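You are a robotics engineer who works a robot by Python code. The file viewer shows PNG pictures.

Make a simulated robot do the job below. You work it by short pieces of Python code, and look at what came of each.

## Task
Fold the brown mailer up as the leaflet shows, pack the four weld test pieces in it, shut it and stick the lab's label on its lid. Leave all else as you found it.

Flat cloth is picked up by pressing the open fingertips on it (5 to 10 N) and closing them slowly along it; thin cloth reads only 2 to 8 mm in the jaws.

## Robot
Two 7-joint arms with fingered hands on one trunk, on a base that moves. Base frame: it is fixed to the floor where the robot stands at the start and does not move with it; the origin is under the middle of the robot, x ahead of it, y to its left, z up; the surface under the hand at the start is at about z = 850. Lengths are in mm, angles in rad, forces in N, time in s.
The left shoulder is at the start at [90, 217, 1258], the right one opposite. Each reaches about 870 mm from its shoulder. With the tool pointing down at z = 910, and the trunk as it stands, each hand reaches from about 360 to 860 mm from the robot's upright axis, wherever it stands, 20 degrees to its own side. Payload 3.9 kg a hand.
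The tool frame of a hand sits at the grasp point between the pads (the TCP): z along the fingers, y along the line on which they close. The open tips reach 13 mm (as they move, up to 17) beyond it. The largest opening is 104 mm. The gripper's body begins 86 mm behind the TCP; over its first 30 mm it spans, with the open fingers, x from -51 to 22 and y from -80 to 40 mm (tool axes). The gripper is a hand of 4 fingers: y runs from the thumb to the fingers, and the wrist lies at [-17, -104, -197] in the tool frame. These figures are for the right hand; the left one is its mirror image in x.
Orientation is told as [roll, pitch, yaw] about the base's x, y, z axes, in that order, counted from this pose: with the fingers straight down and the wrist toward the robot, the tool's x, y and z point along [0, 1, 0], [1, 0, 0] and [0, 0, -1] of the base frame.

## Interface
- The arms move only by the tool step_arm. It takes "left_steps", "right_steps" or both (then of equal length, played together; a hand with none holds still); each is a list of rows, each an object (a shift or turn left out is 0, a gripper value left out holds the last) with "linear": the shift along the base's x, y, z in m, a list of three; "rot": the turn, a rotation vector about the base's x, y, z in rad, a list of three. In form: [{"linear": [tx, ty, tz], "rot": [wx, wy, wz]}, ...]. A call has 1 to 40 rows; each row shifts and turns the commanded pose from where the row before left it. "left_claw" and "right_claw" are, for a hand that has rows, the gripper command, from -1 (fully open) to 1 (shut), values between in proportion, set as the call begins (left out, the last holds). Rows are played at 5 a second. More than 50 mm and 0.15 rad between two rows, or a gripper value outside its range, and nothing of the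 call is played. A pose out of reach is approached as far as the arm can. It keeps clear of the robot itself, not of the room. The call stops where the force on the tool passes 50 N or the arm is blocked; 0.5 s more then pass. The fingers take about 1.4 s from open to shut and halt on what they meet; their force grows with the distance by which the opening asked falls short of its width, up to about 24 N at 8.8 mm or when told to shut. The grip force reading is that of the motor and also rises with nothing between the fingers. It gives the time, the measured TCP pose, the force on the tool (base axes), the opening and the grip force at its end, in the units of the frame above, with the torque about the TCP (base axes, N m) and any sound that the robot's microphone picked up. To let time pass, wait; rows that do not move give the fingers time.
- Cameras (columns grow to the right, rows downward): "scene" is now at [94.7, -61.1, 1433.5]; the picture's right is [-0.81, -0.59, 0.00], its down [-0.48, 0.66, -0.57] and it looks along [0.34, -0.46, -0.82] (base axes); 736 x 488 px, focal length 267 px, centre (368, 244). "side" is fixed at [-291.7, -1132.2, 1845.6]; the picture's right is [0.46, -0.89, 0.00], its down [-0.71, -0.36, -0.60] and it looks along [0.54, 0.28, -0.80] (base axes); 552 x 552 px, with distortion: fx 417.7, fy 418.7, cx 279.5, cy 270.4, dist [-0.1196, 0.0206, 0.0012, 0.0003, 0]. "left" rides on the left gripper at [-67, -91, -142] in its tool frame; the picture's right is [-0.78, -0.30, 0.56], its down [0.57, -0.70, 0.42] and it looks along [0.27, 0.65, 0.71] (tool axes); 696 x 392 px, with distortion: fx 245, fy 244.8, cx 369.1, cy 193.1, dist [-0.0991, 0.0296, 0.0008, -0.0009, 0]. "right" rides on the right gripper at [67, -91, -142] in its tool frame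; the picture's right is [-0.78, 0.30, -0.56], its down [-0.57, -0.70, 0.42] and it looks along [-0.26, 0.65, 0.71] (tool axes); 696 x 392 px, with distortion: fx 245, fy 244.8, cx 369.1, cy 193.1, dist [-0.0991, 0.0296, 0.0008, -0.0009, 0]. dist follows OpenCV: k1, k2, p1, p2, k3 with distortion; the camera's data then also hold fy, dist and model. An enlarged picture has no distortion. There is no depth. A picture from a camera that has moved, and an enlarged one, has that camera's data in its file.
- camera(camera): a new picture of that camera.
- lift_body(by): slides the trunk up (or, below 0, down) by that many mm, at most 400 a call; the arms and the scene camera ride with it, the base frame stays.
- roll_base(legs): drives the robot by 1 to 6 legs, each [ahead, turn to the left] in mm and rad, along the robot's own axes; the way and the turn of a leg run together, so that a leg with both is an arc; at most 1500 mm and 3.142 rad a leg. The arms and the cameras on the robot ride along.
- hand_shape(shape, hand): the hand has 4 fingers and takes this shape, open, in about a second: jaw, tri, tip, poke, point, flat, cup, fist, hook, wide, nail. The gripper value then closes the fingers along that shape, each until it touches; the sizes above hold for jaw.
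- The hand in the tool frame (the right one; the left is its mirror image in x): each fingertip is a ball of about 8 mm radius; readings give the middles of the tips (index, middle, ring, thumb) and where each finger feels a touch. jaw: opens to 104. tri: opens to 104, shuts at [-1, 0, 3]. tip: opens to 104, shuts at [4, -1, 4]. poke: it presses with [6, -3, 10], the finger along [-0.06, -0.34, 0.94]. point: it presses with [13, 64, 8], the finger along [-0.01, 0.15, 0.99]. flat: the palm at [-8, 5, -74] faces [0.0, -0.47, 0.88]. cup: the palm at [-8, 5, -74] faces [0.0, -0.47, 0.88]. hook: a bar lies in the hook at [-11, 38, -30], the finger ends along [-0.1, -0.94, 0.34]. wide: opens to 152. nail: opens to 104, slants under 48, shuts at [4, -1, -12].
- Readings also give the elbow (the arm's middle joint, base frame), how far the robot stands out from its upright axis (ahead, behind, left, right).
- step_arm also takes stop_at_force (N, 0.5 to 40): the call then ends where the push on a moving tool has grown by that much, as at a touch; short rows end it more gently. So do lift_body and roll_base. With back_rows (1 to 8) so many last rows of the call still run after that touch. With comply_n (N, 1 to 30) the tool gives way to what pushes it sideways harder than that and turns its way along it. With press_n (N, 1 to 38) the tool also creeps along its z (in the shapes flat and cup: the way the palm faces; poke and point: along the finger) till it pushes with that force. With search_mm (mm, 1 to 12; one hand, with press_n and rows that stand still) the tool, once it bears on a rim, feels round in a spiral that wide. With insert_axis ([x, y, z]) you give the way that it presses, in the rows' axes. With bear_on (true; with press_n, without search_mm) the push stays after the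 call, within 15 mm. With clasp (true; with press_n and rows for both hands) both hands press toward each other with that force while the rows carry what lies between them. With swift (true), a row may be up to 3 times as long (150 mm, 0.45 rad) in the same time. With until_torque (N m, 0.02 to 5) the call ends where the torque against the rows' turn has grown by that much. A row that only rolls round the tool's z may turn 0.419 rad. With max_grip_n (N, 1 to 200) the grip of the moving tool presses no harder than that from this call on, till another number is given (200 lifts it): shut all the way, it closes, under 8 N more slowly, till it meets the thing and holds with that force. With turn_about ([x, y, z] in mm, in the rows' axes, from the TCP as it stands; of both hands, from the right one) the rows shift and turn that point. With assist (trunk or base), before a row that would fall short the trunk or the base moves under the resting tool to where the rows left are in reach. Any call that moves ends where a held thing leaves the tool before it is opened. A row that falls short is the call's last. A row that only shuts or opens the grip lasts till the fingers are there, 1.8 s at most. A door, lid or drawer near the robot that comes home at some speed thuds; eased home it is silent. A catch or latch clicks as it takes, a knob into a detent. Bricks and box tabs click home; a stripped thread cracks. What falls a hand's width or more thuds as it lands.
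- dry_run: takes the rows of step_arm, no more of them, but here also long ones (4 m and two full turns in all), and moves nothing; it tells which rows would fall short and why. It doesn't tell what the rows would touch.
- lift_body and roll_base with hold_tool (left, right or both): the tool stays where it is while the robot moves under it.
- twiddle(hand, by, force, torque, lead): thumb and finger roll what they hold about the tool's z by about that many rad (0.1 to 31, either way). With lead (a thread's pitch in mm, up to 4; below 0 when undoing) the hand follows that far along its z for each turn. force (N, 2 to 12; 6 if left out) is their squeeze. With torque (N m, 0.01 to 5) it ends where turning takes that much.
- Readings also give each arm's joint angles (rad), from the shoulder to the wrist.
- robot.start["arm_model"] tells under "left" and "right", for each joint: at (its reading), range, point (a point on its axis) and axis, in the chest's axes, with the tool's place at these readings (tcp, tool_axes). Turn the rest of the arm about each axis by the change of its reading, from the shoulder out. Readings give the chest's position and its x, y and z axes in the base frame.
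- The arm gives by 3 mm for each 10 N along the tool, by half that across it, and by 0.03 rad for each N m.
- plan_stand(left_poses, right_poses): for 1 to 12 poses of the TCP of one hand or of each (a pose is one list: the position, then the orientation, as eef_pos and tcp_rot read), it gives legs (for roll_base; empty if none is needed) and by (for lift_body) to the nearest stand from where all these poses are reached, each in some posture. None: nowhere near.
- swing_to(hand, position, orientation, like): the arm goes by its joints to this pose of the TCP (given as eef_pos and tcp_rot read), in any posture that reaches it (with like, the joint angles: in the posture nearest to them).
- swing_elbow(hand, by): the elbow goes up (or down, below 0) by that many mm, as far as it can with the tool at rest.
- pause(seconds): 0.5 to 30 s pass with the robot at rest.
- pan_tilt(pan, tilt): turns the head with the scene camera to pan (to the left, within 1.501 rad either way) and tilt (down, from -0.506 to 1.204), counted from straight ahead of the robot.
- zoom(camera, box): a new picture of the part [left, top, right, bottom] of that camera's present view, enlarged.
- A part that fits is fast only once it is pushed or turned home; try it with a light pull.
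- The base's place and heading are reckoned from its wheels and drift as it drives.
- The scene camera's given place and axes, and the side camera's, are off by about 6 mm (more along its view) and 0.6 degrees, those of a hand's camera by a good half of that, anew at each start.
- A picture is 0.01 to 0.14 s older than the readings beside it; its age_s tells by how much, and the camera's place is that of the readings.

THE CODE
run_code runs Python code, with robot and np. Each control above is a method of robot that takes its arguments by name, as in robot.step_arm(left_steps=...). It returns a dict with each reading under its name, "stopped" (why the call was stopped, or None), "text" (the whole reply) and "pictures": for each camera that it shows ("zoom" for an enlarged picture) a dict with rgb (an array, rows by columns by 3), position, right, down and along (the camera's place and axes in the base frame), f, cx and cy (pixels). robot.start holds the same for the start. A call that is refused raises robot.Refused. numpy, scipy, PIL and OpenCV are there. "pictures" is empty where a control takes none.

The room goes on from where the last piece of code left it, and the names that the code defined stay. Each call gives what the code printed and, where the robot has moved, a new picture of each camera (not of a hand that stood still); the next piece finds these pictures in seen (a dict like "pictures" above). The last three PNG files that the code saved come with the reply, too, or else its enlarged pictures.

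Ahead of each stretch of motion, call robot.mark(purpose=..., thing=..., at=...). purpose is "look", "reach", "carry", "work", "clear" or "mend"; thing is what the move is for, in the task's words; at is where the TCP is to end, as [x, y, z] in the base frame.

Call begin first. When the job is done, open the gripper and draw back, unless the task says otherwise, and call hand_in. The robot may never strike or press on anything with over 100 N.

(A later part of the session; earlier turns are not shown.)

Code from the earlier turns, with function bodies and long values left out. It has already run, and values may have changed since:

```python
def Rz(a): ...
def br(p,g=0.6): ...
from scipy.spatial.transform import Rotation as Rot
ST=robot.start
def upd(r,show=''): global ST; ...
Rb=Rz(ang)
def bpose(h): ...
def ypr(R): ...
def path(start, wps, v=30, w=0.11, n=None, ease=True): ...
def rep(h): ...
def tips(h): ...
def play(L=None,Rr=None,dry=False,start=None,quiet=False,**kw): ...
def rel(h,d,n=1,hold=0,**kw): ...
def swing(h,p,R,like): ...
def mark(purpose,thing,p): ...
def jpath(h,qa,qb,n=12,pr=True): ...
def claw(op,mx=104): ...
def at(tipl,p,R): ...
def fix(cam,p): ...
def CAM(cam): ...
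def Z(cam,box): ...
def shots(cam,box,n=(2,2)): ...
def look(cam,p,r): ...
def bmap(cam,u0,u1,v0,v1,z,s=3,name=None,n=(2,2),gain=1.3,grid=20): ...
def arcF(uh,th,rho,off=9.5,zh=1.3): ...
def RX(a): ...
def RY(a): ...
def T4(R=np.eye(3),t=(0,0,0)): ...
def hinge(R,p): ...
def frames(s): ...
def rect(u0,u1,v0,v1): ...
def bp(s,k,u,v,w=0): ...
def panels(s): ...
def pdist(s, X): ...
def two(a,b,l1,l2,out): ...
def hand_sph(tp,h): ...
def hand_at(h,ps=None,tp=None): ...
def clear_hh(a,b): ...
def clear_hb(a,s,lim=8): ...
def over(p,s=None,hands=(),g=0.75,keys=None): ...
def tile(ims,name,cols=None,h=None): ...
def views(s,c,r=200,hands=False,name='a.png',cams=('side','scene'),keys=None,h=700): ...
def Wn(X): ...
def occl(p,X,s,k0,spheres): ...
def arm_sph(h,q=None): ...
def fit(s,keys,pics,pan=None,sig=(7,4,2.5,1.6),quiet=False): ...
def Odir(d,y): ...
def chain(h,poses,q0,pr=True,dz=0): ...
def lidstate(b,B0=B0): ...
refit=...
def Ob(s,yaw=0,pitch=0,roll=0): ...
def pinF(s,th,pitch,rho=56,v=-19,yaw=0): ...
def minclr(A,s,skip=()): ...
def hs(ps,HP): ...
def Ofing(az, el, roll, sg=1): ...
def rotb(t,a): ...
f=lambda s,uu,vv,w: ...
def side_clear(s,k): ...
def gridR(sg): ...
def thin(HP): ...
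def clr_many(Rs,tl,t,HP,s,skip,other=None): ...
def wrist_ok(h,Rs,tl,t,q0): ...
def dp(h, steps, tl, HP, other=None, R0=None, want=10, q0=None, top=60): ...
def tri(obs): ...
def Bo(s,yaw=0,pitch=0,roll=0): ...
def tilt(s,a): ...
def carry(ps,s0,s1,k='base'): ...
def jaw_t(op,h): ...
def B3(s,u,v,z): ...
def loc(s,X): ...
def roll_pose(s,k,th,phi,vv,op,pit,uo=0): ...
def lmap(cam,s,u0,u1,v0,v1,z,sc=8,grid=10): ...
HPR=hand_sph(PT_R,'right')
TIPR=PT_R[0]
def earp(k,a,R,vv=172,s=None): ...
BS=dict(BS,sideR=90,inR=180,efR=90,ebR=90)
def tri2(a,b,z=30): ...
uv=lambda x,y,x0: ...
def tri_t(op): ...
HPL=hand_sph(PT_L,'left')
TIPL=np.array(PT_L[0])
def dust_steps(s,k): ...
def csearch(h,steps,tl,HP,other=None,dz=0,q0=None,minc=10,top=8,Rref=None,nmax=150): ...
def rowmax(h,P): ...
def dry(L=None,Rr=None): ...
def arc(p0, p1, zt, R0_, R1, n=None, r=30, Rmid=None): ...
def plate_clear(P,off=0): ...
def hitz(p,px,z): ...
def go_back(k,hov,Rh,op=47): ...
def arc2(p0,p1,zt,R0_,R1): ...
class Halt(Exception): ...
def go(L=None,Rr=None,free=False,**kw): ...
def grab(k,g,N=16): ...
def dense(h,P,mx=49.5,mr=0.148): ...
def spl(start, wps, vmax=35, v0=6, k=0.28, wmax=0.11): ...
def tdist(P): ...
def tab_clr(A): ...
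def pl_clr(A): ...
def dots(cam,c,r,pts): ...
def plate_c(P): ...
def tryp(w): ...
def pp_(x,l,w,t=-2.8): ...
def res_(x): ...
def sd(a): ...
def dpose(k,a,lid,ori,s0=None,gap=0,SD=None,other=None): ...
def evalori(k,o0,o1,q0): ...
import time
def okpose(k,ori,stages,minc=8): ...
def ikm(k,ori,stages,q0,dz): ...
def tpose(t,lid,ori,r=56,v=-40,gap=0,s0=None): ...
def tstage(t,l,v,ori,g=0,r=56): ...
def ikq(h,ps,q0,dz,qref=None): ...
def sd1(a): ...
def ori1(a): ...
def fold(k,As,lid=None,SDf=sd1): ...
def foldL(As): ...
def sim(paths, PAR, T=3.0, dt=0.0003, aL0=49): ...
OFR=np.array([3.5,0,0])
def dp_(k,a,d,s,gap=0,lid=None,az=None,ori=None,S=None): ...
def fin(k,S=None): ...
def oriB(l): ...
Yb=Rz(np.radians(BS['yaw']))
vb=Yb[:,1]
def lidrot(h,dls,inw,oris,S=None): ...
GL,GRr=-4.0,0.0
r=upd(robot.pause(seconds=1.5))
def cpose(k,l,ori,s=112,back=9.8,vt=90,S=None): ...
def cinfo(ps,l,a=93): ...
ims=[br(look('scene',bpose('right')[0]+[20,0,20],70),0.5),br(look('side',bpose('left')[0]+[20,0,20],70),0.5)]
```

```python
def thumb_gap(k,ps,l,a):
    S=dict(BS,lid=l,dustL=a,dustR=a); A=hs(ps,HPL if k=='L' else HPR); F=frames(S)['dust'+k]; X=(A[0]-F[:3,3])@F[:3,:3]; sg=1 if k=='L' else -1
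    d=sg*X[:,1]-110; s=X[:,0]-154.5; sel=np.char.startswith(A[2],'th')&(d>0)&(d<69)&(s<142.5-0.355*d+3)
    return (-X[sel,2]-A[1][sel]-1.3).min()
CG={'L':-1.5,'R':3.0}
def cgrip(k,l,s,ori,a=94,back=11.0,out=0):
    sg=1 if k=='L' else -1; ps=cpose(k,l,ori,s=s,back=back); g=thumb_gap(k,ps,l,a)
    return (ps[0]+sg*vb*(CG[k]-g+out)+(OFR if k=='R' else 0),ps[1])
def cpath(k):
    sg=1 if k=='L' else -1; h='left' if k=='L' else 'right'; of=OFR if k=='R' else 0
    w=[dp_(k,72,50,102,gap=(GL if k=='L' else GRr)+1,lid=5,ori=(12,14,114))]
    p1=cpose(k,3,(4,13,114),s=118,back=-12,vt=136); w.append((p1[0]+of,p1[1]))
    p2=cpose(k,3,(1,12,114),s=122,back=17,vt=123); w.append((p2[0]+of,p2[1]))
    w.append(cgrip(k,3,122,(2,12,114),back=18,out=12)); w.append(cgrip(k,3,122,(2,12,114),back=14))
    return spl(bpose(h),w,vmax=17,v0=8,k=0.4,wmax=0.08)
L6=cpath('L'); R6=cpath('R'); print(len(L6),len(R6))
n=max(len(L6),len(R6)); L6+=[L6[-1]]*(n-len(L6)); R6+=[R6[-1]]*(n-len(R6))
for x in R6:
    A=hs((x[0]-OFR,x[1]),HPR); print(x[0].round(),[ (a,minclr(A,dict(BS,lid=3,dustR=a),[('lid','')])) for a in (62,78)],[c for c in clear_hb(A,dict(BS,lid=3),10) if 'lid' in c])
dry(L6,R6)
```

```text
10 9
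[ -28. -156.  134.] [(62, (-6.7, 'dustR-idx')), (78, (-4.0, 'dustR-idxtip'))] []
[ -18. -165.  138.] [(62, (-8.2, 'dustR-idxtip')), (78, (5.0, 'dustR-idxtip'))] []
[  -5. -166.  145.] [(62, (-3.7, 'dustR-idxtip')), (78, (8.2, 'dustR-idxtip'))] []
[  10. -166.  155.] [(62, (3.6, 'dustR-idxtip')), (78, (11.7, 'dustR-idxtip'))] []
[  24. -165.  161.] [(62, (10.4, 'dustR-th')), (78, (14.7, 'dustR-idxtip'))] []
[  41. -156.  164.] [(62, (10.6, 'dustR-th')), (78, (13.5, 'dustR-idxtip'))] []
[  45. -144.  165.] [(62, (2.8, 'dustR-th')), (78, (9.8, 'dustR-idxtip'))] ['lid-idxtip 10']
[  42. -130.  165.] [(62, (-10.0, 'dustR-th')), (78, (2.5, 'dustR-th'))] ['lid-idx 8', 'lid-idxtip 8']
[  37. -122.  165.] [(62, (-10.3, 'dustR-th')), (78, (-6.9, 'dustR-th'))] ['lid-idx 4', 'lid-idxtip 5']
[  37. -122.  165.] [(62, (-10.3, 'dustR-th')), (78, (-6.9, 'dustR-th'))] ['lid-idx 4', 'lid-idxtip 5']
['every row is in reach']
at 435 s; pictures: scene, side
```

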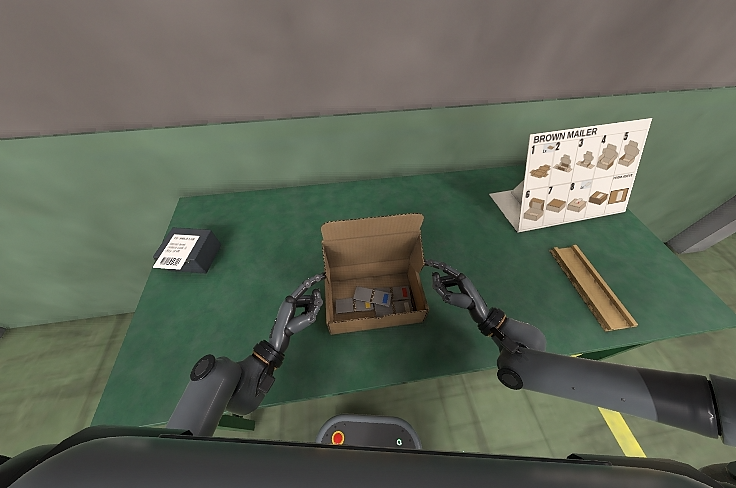

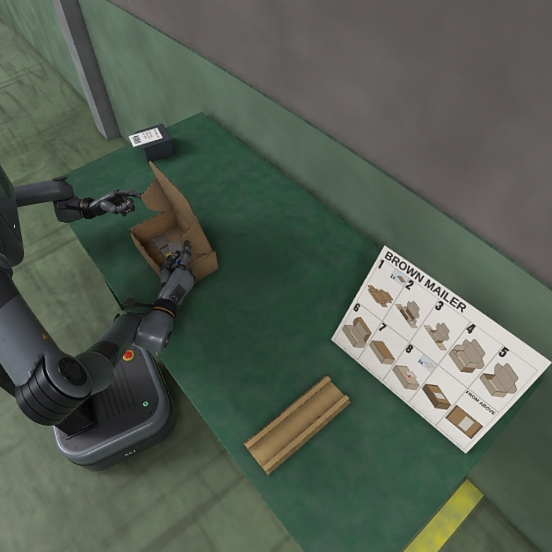

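```python
mark('mend','dust flaps and lid of the mailer',R6[-1][0])
r=go(L6,R6); print(r.get('left_touch'),r.get('right_touch'),r.get('heard'))
refit(['u','v','yaw','back','lid','dustL','dustR'],s=dict(BS,dustL=92,dustR=92,lid=3,back=92),c=[35,-25,140],r=230,h=800,hands=False)
```

```text
> left_touch: [[-15.4, 55.5, -12.9], -, -, [-19.3, 8.9, -17.9]]
  > right_touch: [[16.1, 53.0, -16.8], -, -, [24.6, 30.0, -19.0]]
left t=437 pos [ -3.3  75.9 166.5] ypr [  7.4 -23.3 -77.2] F [ 1.   3.7 -0.4] T [-0.08  0.02  0.03] open 0.3 grip 0.0 q [-0.37  0.5  -0.13  2.01  2.17 -0.57 -0.6 ]
right t=437 pos [  36.2 -122.   165. ] ypr [ 14.  -23.3  77.1] F [ 0.  -2.7  0.7] T [ 0.11 -0.01 -0.09] open 0.3 grip 0.0 q [ 0.65  1.11 -1.51  1.68  0.74  0.84  1.31]
[[-15.4, 55.5, -12.9], None, None, [-19.3, 8.9, -17.9]] [[16.1, 53.0, -16.8], None, None, [24.6, 30.0, -19.0]] None
{'u': -10.3, 'v': -26.9, 'yaw': 10.5, 'back': 92.4, 'lid': 2.0, 'dustL': 85.3, 'dustR': 90.4} n 1580 med 0.7
at 437 s; pictures: scene, right, left, side, a.png
```

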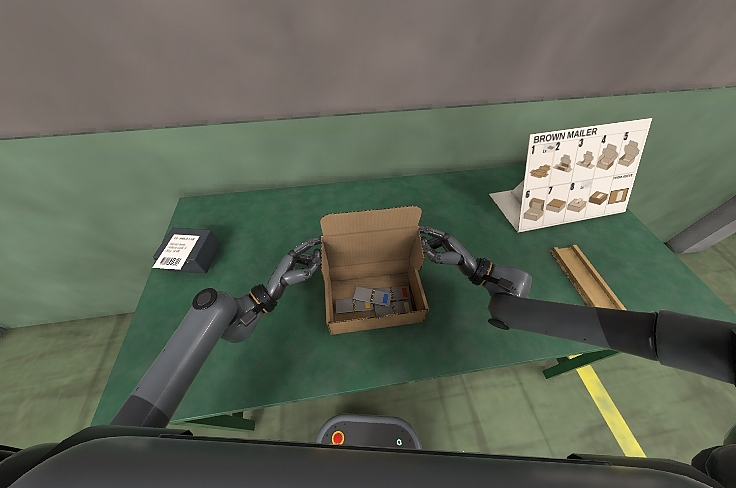

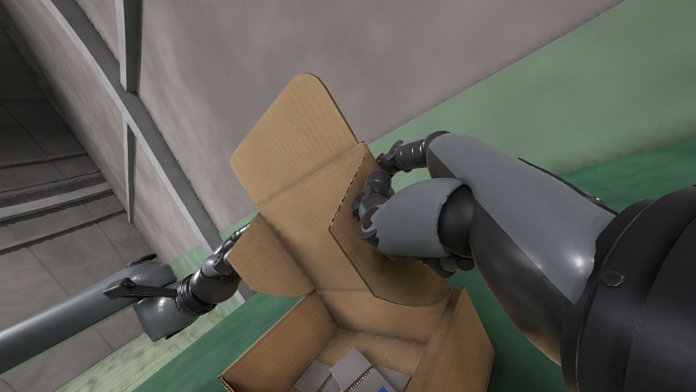

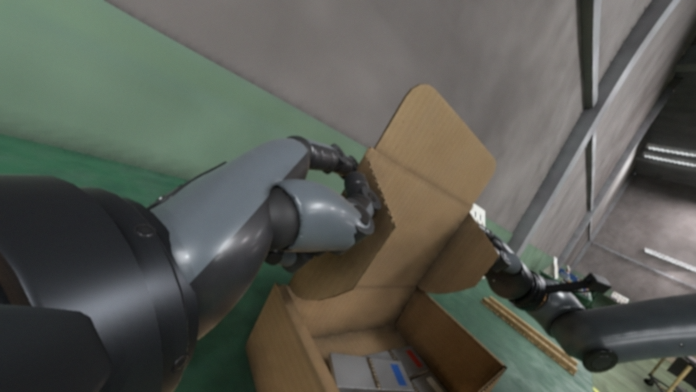

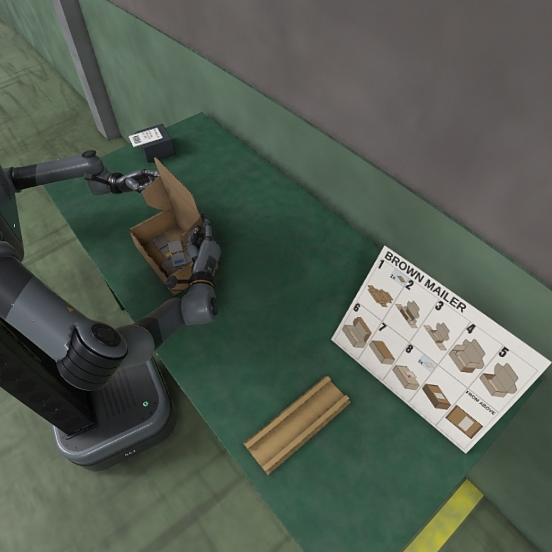

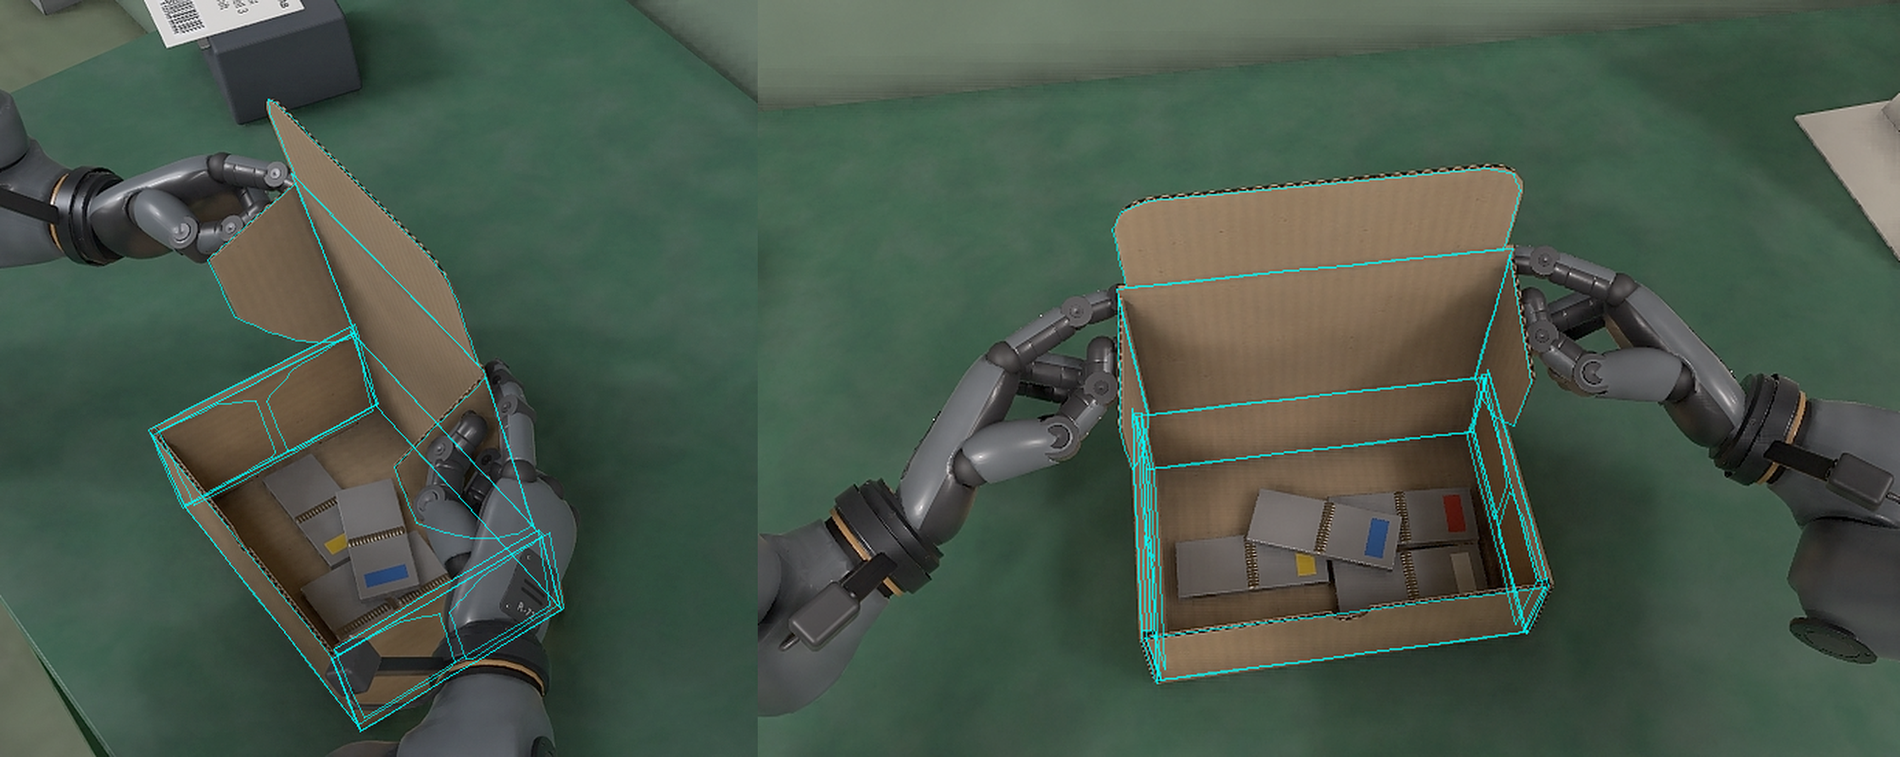

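```python
CG={'L':-7.5,'R':1.0}
def cg_l(k,l): return cgrip(k,l,np.interp(l,[3,25,47],[122,106,100]),(2,np.interp(l,[3,47],[12,18]),np.interp(l,[3,47],[114,120])),back=13.5)
ls=[3,5,9,14,19,23,25]
L7=[cg_l('L',l) for l in ls]; R7=[cg_l('R',l) for l in ls]
print([x[0].round() for x in [bpose('left')]+L7]); print([x[0].round() for x in [bpose('right')]+R7])
if dry(L7,R7):
    mark('work','lid of the mailer',R7[-1][0])
    r=go(L7,R7); print(r.get('left_touch'),r.get('right_touch'),r.get('heard'))
    refit(['u','v','yaw','back','lid','dustL','dustR'],s=dict(BS,dustL=93,dustR=93,lid=23,back=92),c=[15,-25,140],r=230,h=800,hands=False)
```

```text
[array([ -3.,  76., 166.]), array([ -5.,  66., 164.]), array([ -9.,  65., 163.]), array([-16.,  64., 159.]), array([-25.,  63., 154.]), array([-33.,  62., 148.]), array([-39.,  62., 142.]), array([-41.,  61., 140.])]
[array([  36., -122.,  165.]), array([  34., -120.,  165.]), array([  30., -121.,  163.]), array([  23., -123.,  160.]), array([  14., -125.,  154.]), array([   7., -127.,  148.]), array([   1., -128.,  143.]), array([  -2., -129.,  140.])]
['every row is in reach']
  > left_touch: [[-12.8, 53.4, -20.7], -, -, [-24.6, 37.2, -21.3]]
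  > right_touch: [[13.3, 51.1, -20.0], -, -, [24.6, 37.4, -20.8]]
left t=439 pos [-42.8  61.9 143.8] ypr [  5.5 -26.6 -73.5] F [-1.7  8.1  7.1] T [-0.19 -0.33  0.21] open 0.3 grip 0.0 q [-0.48  0.44 -0.14  2.04  2.15 -0.63 -0.76]
right t=439 pos [  -3.2 -129.1  142.1] ypr [ 15.8 -26.4  73.6] F [-1.1 -6.6  1.9] T [ 0.3  -0.1  -0.18] open 0.3 grip 0.1 q [ 0.58  1.14 -1.53  1.72  0.71  0.87  1.18]
[[-12.8, 53.4, -20.7], None, None, [-24.6, 37.2, -21.3]] [[13.3, 51.1, -20.0], None, None, [24.6, 37.4, -20.8]] None
{'u': -10.1, 'v': -26.9, 'yaw': 10.8, 'back': 89.8, 'lid': 28.4, 'dustL': 88.1, 'dustR': 100.8} n 1632 med 0.9
at 439 s; pictures: scene, right, left, side, a.png
```

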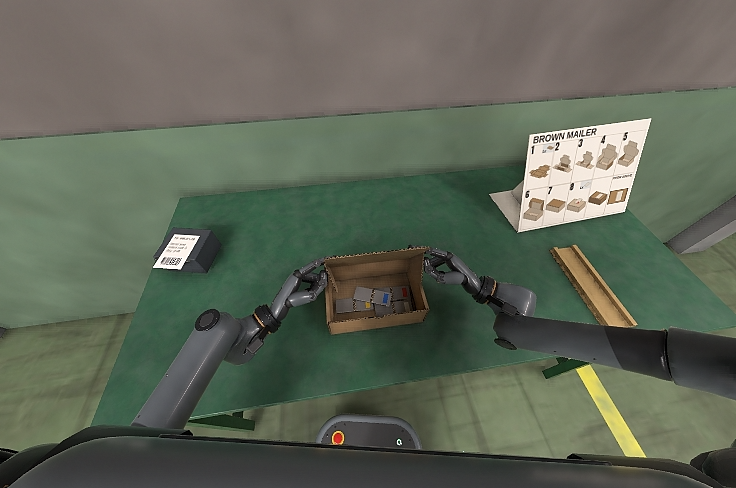

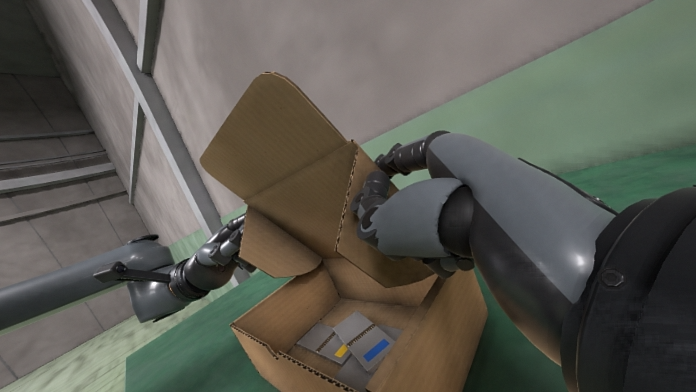

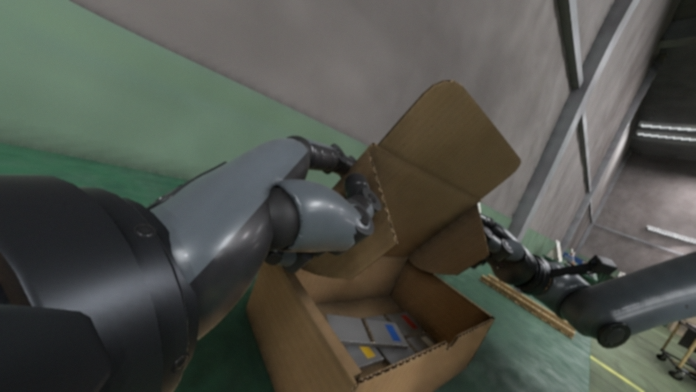

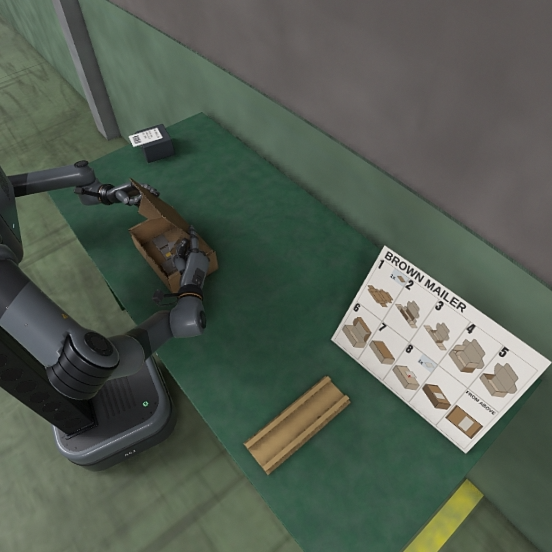

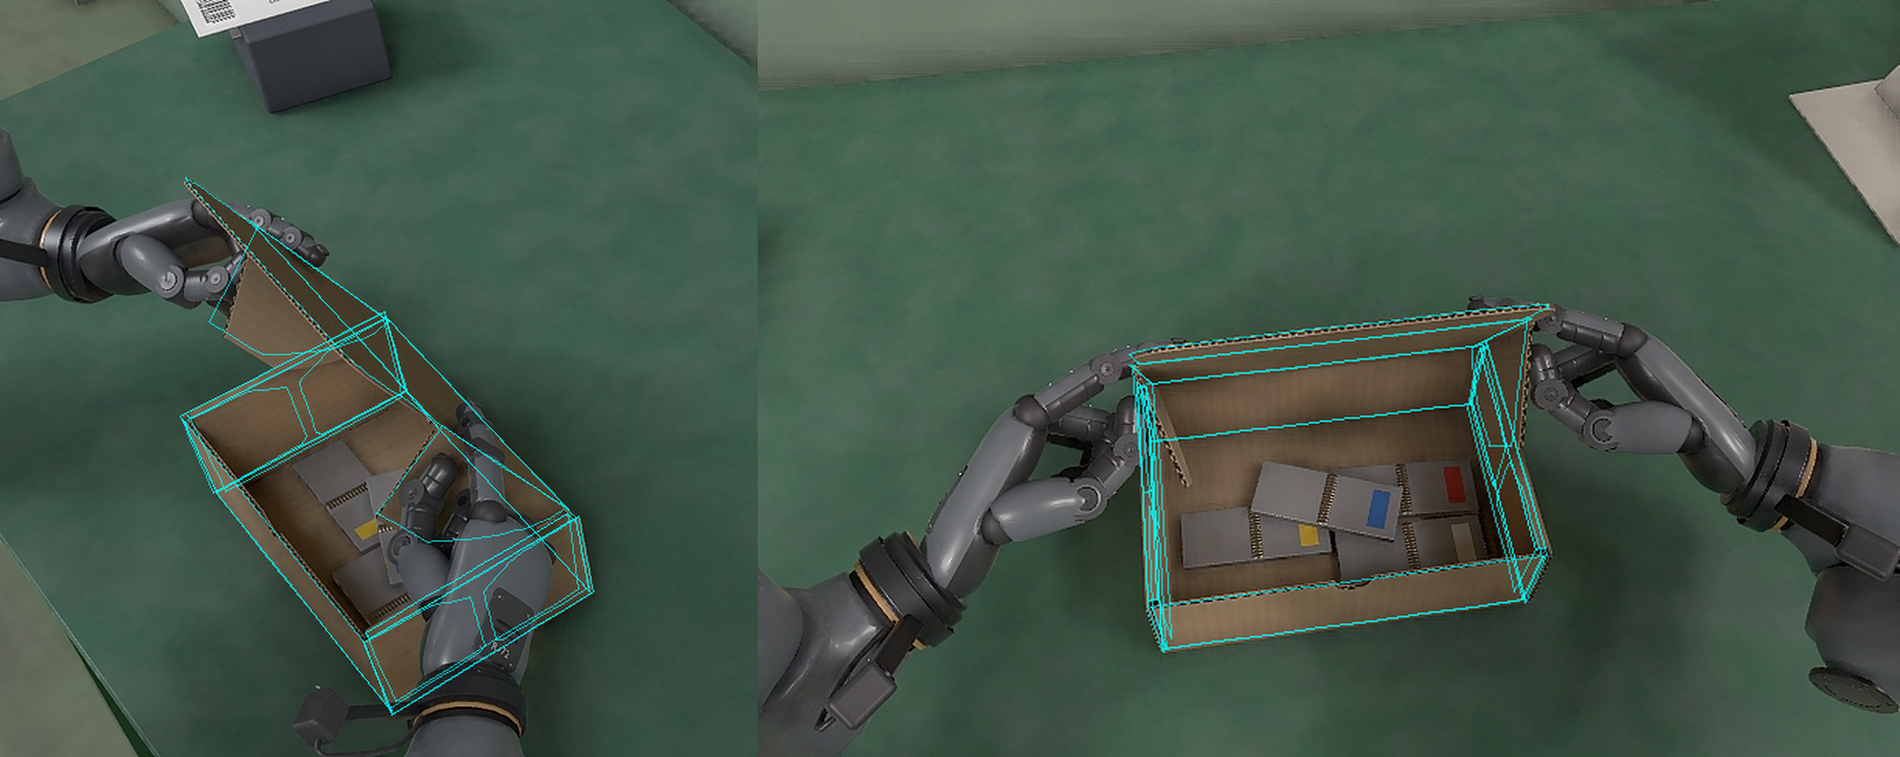

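```python
refit(['u','v','yaw','back','lid','dustL','dustR','tuck'],s=dict(BS,dustL=107,dustR=101,lid=26,back=92),c=[15,-25,140],r=230,h=800,hands=True)
for h,k in (('left','L'),('right','R')):
    p,R=bpose(h); F=frames(BS)['lid']; of=OFR if k=='R' else 0
    print(h,[((p-of+R@np.array(t)-F[:3,3])@F[:3,:3]-[154.5,0,0]).round(1) for t in (ST[h+'_fingertips'][0],ST[h+'_fingertips'][3])])
```

```text
{'u': -10.2, 'v': -26.9, 'yaw': 11.1, 'back': 91.6, 'lid': 23.3, 'dustL': 105.9, 'dustR': 100.9, 'tuck': 9.5} n 1643 med 0.9
left [array([110.3,  85.5,  -9.5]), array([120.9, 112.3,  22.4])]
right [array([109.3, -93.3,  -8. ]), array([ 121.4, -120.5,   24.8])]
at 439 s; pictures: a.png
```

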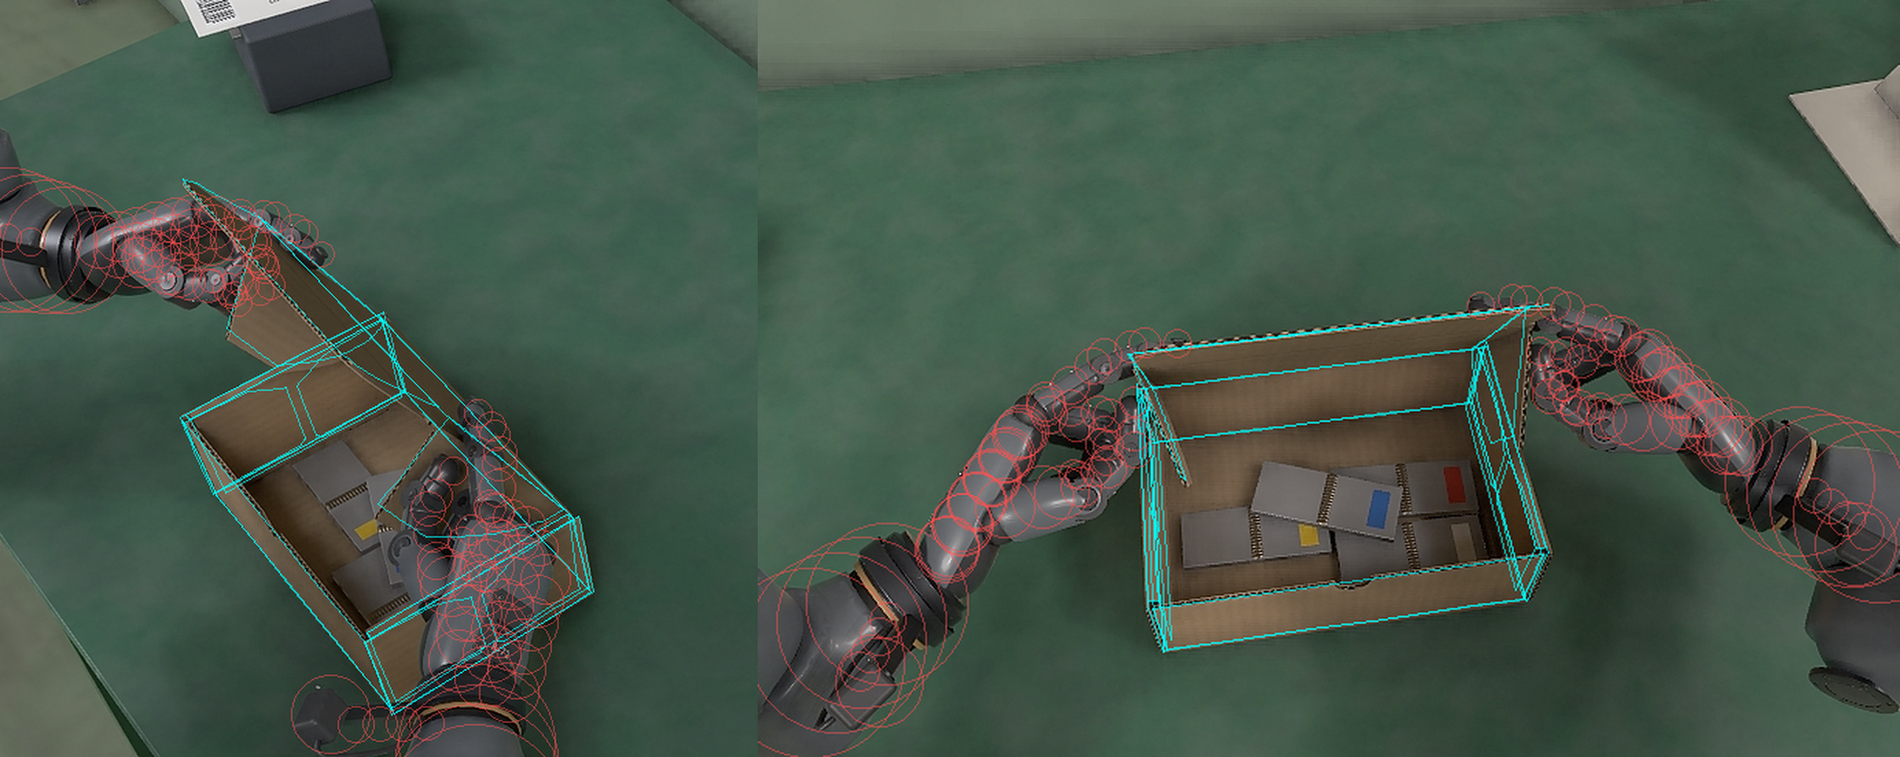

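```python
BS=dict(BS,lid=26.5,tuck=0,back=91.6,yaw=10.8,dustL=106,dustR=101); Yb=Rz(np.radians(BS['yaw'])); vb=Yb[:,1]; ub=Yb[:,0]
def lidrot2(h,dls,inw,fr,dz=0):
    R=bpose(h)[1]; P=lidrot(h,dls,inw,[None]*len(dls)); TIP=TIPL if h=='left' else TIPR; out=[]
    for (p,_),dl in zip(P,dls):
        Rn=Rot.from_rotvec(-vb*np.radians(dl*fr)).as_matrix()@R; out.append(at(TIP,p+R@TIP+[0,0,dz],Rn))
    return out
dls=[1.5,5,9.5,14,17.5,19.5]
for fr in (0.3,0.45):
    L8=lidrot2('left',dls,[-3.5,-4.5,-4.5,-4.5,-4.5,-4.5],fr,2.5); R8=lidrot2('right',dls,[-2,-2.5,-2.5,-2.5,-2.5,-2.5],fr,1)
    x=L8[-1]; print(fr,cinfo(x,46,95),(x[0]+x[1]@[17,-104,-197]).round())
dry(L8,R8)
```

```text
0.3 (['lid-thtip 3.5 (s132 d11)', 'dustL-thtip -2.3 (s132 d11)'], ['lid-th 11', 'lid-thtip 4', 'dustL-th -1', 'dustL-thtip -2']) [-199.  243.  102.]
0.45 (['lid-thtip 4.3 (s130 d12)', 'dustL-thtip -2.2 (s130 d12)'], ['lid-thtip 4', 'dustL-th -1', 'dustL-thtip -2']) [-195.  244.   95.]
['every row is in reach']
at 439 s; pictures: scene, side
```

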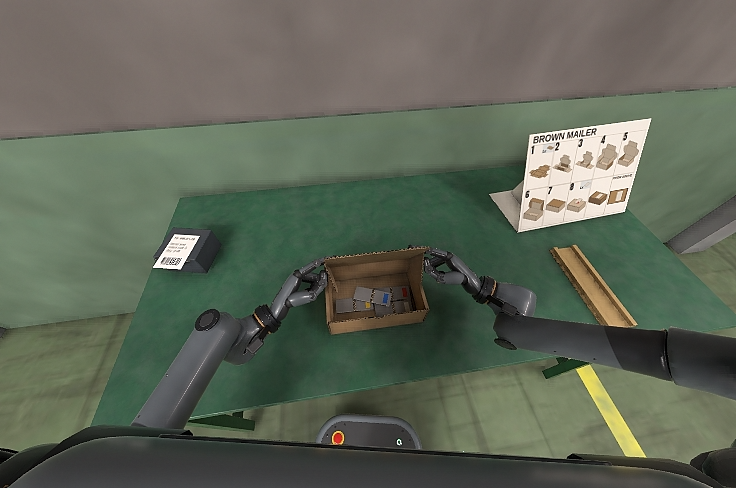

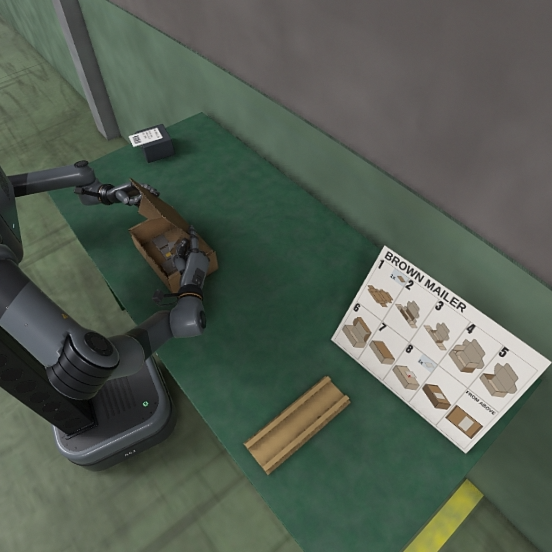

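```python
L8=lidrot2('left',dls,[-3.5,-5,-5,-5,-5,-5],0.5,2.5); R8=lidrot2('right',dls,[-2.5,-3.5,-3.5,-3.5,-3.5,-3.5],0.5,1)
mark('work','lid of the mailer',R8[-1][0])
r=go(L8,R8); print(r.get('left_touch'),r.get('right_touch'),r.get('heard'))
refit(['u','v','yaw','lid','dustL','dustR'],s=dict(BS,dustL=92,dustR=92,lid=45),c=[-5,-25,120],r=230,h=800,hands=False)
```

```text
> left_touch: [[-12.0, 52.5, -19.2], -, -, [-24.1, 33.4, -20.4]]
  > right_touch: [[12.0, 52.3, -16.9], -, -, [25.8, 30.4, -19.1]]
left t=441 pos [-67.5  59.7 116.9] ypr [  4.3 -35.7 -72.2] F [-0.2  1.8  2.9] T [-0.09 -0.1   0.02] open 96.0 grip 0.0 q [-0.52  0.29 -0.08  1.92  2.21 -0.85 -1.06]
right t=441 pos [ -25.5 -136.6  115.3] ypr [ 17.  -35.8  71.7] F [ 2.3 -1.7 -0.7] T [ 0.11  0.02 -0.03] open 0.3 grip 0.0 q [ 0.5   1.07 -1.53  1.61  0.65  1.02  1.03]
[[-12.0, 52.5, -19.2], None, None, [-24.1, 33.4, -20.4]] [[12.0, 52.3, -16.9], None, None, [25.8, 30.4, -19.1]] None
{'u': -11.3, 'v': -26.7, 'yaw': 11.7, 'lid': 44.0, 'dustL': 94.7, 'dustR': 90.6} n 1390 med 0.9
at 441 s; pictures: scene, right, left, side, a.png
```

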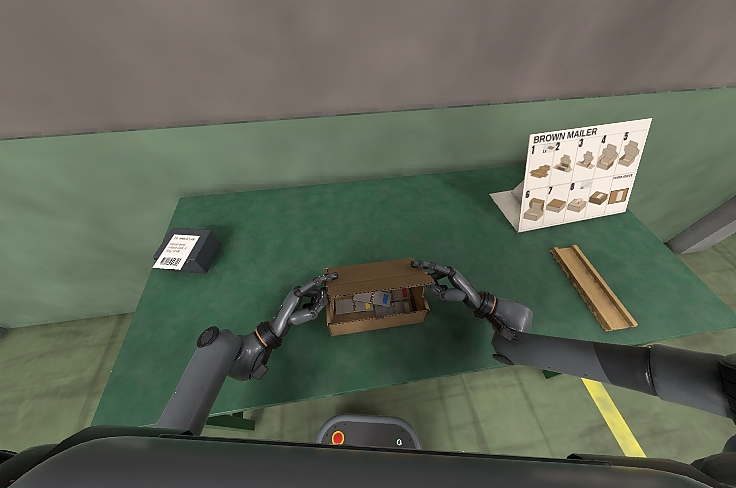

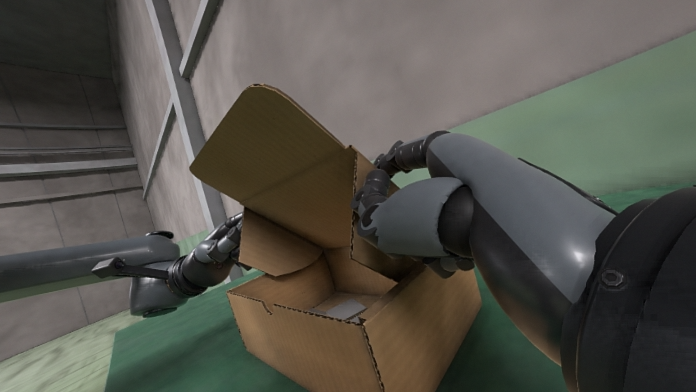

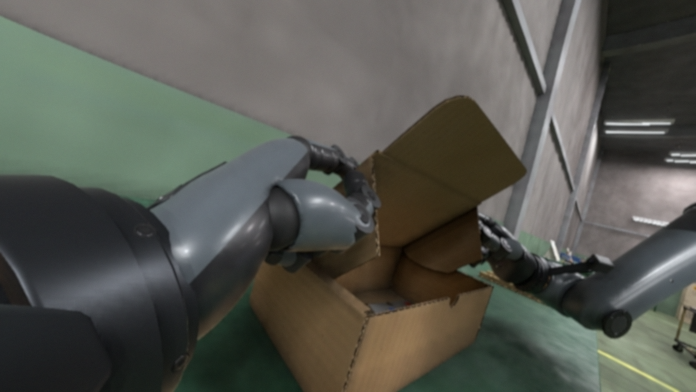

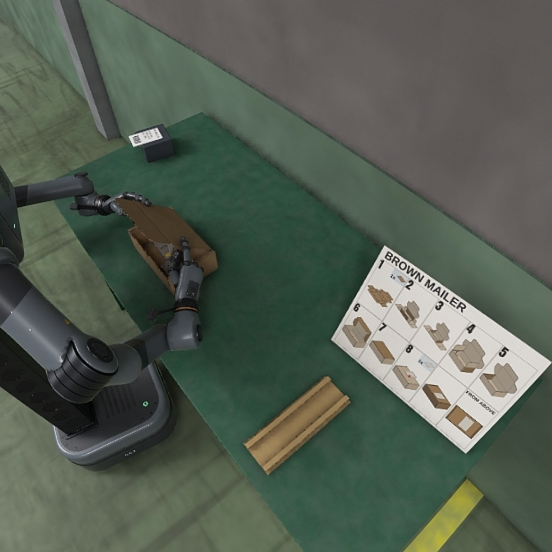

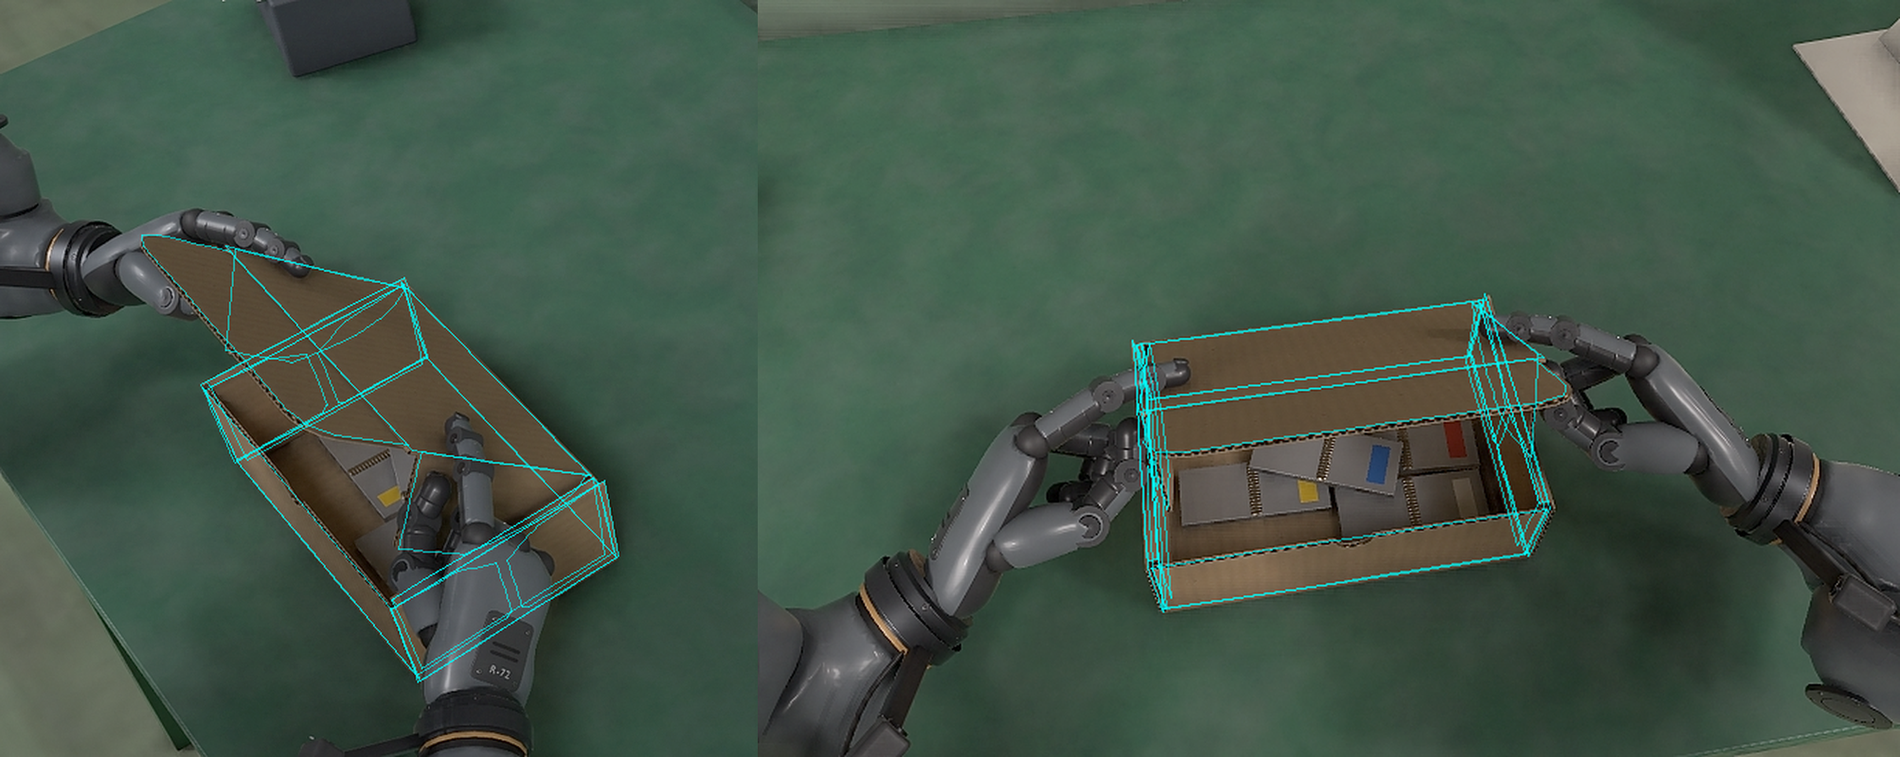

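```python
Yb=Rz(np.radians(BS['yaw'])); vb=Yb[:,1]; ub=Yb[:,0]; BS=dict(BS,dustL=90,dustR=90)
def bpose_brace(ori,s=108,vt=98,l=44,gap=0.0):
    S=dict(BS,lid=l); F=frames(S)['lid']; R=Yb@Ofing(*ori,1); dd=78
    for _ in range(3):
        ps=at(TIPL,bp(S,'lid',154.5+s,vt,dd),R); A=hs(ps,HPL); X=(A[0]-F[:3,3])@F[:3,:3]; sel=np.char.startswith(A[2],'idx')
        Xi=X[sel]; o=np.argsort(Xi[:,1]); dc=np.interp(110,Xi[o,1],Xi[o,2]); dd+=69+8.7+gap-dc
    return ps,np.interp(110,Xi[o,1],Xi[o,0])-154.5,np.degrees(np.arctan((np.interp(116,Xi[o,1],Xi[o,2])-np.interp(104,Xi[o,1],Xi[o,2]))/12))
for az in (-8,2,12,22):
    for el in (10,18,26,34):
        for roll in (80,95,110,125):
            ps,sc,slope=bpose_brace((az,el,roll)); A=hs(ps,HPL)
            m=min(minclr(A,dict(BS,lid=44,tuck=t),[('dustL','idx')]) for t in (0,104)); wz=(ps[0]+ps[1]@[17,-104,-197])[2]
            if m[0]>=7 and wz>80 and abs(slope)<16: print((az,el,roll),m,round(sc),round(slope),round(wz),ikq('left',ps,ST['left_joint angles'],0)[1])
```

```text
(-8, 10, 80) (10.3, 'spL-idx') 109 -11 131 0.34
(-8, 10, 95) (10.2, 'spL-idx') 109 -10 87 0.48
(2, 10, 80) (11.3, 'inL-idx') 110 -4 132 0.31
(2, 10, 95) (11.2, 'spL-idx') 110 -4 88 0.39
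(2, 18, 80) (11.8, 'inL-idx') 111 -10 158 0.13
(2, 18, 95) (11.7, 'spL-idx') 111 -9 116 0.34
(2, 26, 80) (12.2, 'inL-idx') 113 -15 182 0.03
(2, 26, 95) (12.1, 'spL-idx') 113 -15 143 0.26
(2, 26, 110) (12.1, 'inL-idx') 113 -14 106 0.38
(12, 10, 80) (12.4, 'inL-idx') 112 3 133 0.29
(12, 10, 95) (12.3, 'spL-idx') 112 3 89 0.3
(12, 18, 80) (12.8, 'spL-idx') 113 -3 159 0.16
(12, 18, 95) (12.8, 'inL-idx') 113 -2 117 0.31
(12, 26, 80) (13.2, 'inL-idx') 114 -8 183 0.03
(12, 26, 95) (13.1, 'spL-idx') 114 -8 144 0.24
(12, 26, 110) (13.1, 'inL-idx') 114 -7 107 0.3
(12, 34, 80) (13.4, 'inL-idx') 116 -15 206 0.03
(12, 34, 95) (13.4, 'inL-idx') 116 -13 170 0.18
(12, 34, 110) (13.3, 'spL-idx') 116 -12 136 0.26
(12, 34, 125) (13.3, 'inL-idx') 116 -12 106 0.33
(22, 10, 80) (13.5, 'spL-idx') 114 11 134 0.23
(22, 10, 95) (13.4, 'inL-idx') 113 12 91 0.2
(22, 18, 80) (14.0, 'inL-idx') 115 6 160 0.22
(22, 18, 95) (13.9, 'spL-idx') 115 7 118 0.2
(22, 26, 80) (14.3, 'inL-idx') 116 -1 184 0.16
(22, 26, 95) (14.2, 'spL-idx') 116 1 145 0.24
(22, 26, 110) (14.2, 'inL-idx') 116 1 108 0.21
(22, 34, 80) (13.1, 'tuck-idx') 118 -8 207 0.09
(22, 34, 95) (13.3, 'tuck-idx') 118 -6 170 0.17
(22, 34, 110) (13.5, 'tuck-idx') 118 -5 136 0.25
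(22, 34, 125) (13.7, 'tuck-idx') 118 -4 107 0.24
at 441 s; pictures: none, as the robot has not moved
```

```python
BRC,sc,slope=bpose_brace((10,20,100),s=106); AL=hs(BRC,HPL); print(sc,slope,minclr(AL,dict(BS,lid=44,tuck=104),[('dustL','idx')]))
qRn=np.array(ST['right_joint angles'])
STG=((0,32,70),(0,44,70),(35,44,70),(70,44,45),(104,44,15),(104,70,15))
ORS=[(az,el,roll) for az in (-40,-20,0,20,40,60) for el in (35,50,65,80) for roll in (110,135,160,185,210)]
t0=time.time(); TAB={}
for ori in ORS:
    row=[]
    for t,l,v in STG:
        ps,mc,nl=tstage(t,l,v,ori,r=57); c=mc[0]
        if c>=6 and l<50: c=min(c,clear_hh(hs(ps,HPR),AL)[0])
        row.append((c,nl,ikq('right',ps,qRn,0)[1] if c>=6 else None))
    TAB[ori]=row
for k,row in TAB.items():
    ok=[c>=6 and m is not None and m>0.1 for c,n,m in row]
    if sum(ok)>=3 or (ok[0] and ok[1]) or (ok[4] and ok[5]): print(k,' '.join(('%3.0f/%.0f/%.1f'%x if o else '    -    ') for x,o in zip(row,ok)))
print(time.time()-t0)
```

```text
110.86481005265233 -4.827494829025811 (11.3, 'spL-idx')
(-40, 50, 185)  20/9/0.3  16/8/0.5     -         -         -         -    
(-40, 65, 160)  16/8/0.7  15/8/0.7     -         -         -         -    
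(-40, 65, 185)  26/9/0.5  24/9/0.6     -         -         -         -    
(-40, 65, 210)  34/10/0.3  32/10/0.4  10/7/0.5     -         -         -    
(-40, 80, 160)  19/9/0.7  21/9/0.6  18/7/0.6     -         -         -    
(-40, 80, 185)  29/10/0.7  30/10/0.7  21/7/0.7     -         -         -    
(-40, 80, 210)  38/10/0.4  37/10/0.5  25/8/0.6     -         -         -    
(-20, 35, 210)  14/8/0.3   9/7/0.4     -         -         -         -    
(-20, 50, 210)  21/9/0.5  18/8/0.6     -         -         -         -    
(-20, 65, 185)  15/8/0.8  15/8/0.8     -         -         -         -    
(-20, 65, 210)  26/10/0.6  25/9/0.7   8/6/0.7     -         -         -    
(-20, 80, 160)   7/7/0.5  10/7/0.4  15/7/0.4     -         -         -    
(-20, 80, 185)  20/9/0.7  22/9/0.7  18/7/0.6     -         -         -    
(-20, 80, 210)  30/10/0.7  31/10/0.7  23/8/0.7     -         -         -    
(0, 50, 110)     -         -         -         -      20/9/0.2  10/9/0.4
(0, 50, 210)  10/7/0.9   8/7/0.9     -         -         -         -    
(0, 65, 210)  16/8/0.8  16/8/0.8     -         -         -         -    
(0, 80, 185)   9/7/0.6  12/8/0.5  15/7/0.4     -         -         -    
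(0, 80, 210)  21/9/0.7  23/9/0.7  20/8/0.6     -         -         -    
(20, 35, 110)     -         -      14/4/0.1  22/8/0.2  32/10/0.1  33/9/0.5
(20, 35, 135)     -         -         -         -      13/9/0.4  15/9/0.6
(20, 50, 110)     -         -         -         -      37/10/0.2  29/9/0.4
(20, 50, 135)     -         -         -       7/8/0.2  17/10/0.3  16/9/0.5
(20, 65, 135)     -         -         -         -      26/10/0.1  18/9/0.3
(20, 80, 210)  10/7/0.6  14/8/0.5  16/7/0.5   8/7/0.5     -         -    
(40, 35, 110)     -         -         -         -      41/10/0.1  34/9/0.3
(40, 35, 135)     -         -         -      21/7/0.1  31/10/0.2  19/10/0.5
(40, 50, 135)     -      15/-3/0.1  16/3/0.2  26/8/0.2  36/10/0.3  35/9/0.4
(40, 50, 160)     -         -         -       6/7/0.2  16/10/0.3  18/10/0.5
(40, 65, 110)  15/-1/0.1  16/1/0.1  25/6/0.2  36/9/0.2  40/9/0.2  26/9/0.4
(40, 65, 135)     -         -         -         -      40/10/0.2  27/8/0.4
(40, 65, 160)     -         -         -         -      25/10/0.2  18/9/0.4
(40, 80, 110)     -         -      26/6/0.2  36/9/0.2  36/10/0.2  19/9/0.4
(60, 35, 110)     -         -      18/4/0.2  29/8/0.2  38/9/0.2  32/10/0.5
(60, 35, 135)     -         -      17/2/0.1  26/7/0.2  36/10/0.3  19/9/0.5
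(60, 35, 160)     -         -      16/-1/0.1  21/5/0.2  31/9/0.3     -    
(60, 50, 110)     -         -         -      31/9/0.1  39/9/0.1  30/10/0.3
(60, 50, 135)     -         -         -         -      40/10/0.1  35/9/0.3
(60, 50, 160)  17/-6/0.2  16/-4/0.2  17/1/0.1  26/7/0.2  36/10/0.3  36/10/0.3
(60, 50, 185)     -         -         -      12/6/0.2  21/9/0.3  18/10/0.6
(60, 65, 135)  15/-2/0.2  15/-1/0.2  22/5/0.2  33/8/0.3  41/9/0.3     -    
(60, 65, 160)     -         -         -      32/8/0.1  41/10/0.2  30/9/0.4
(60, 65, 185)     -         -         -         -      27/10/0.2  17/9/0.4
(60, 80, 110)     -         -      25/7/0.2  34/9/0.3  34/10/0.3  19/9/0.5
(60, 80, 135)     -      16/1/0.1  25/6/0.2  36/9/0.2  37/10/0.2  20/9/0.4
8.258080005645752
at 441 s; pictures: none, as the robot has not moved
```

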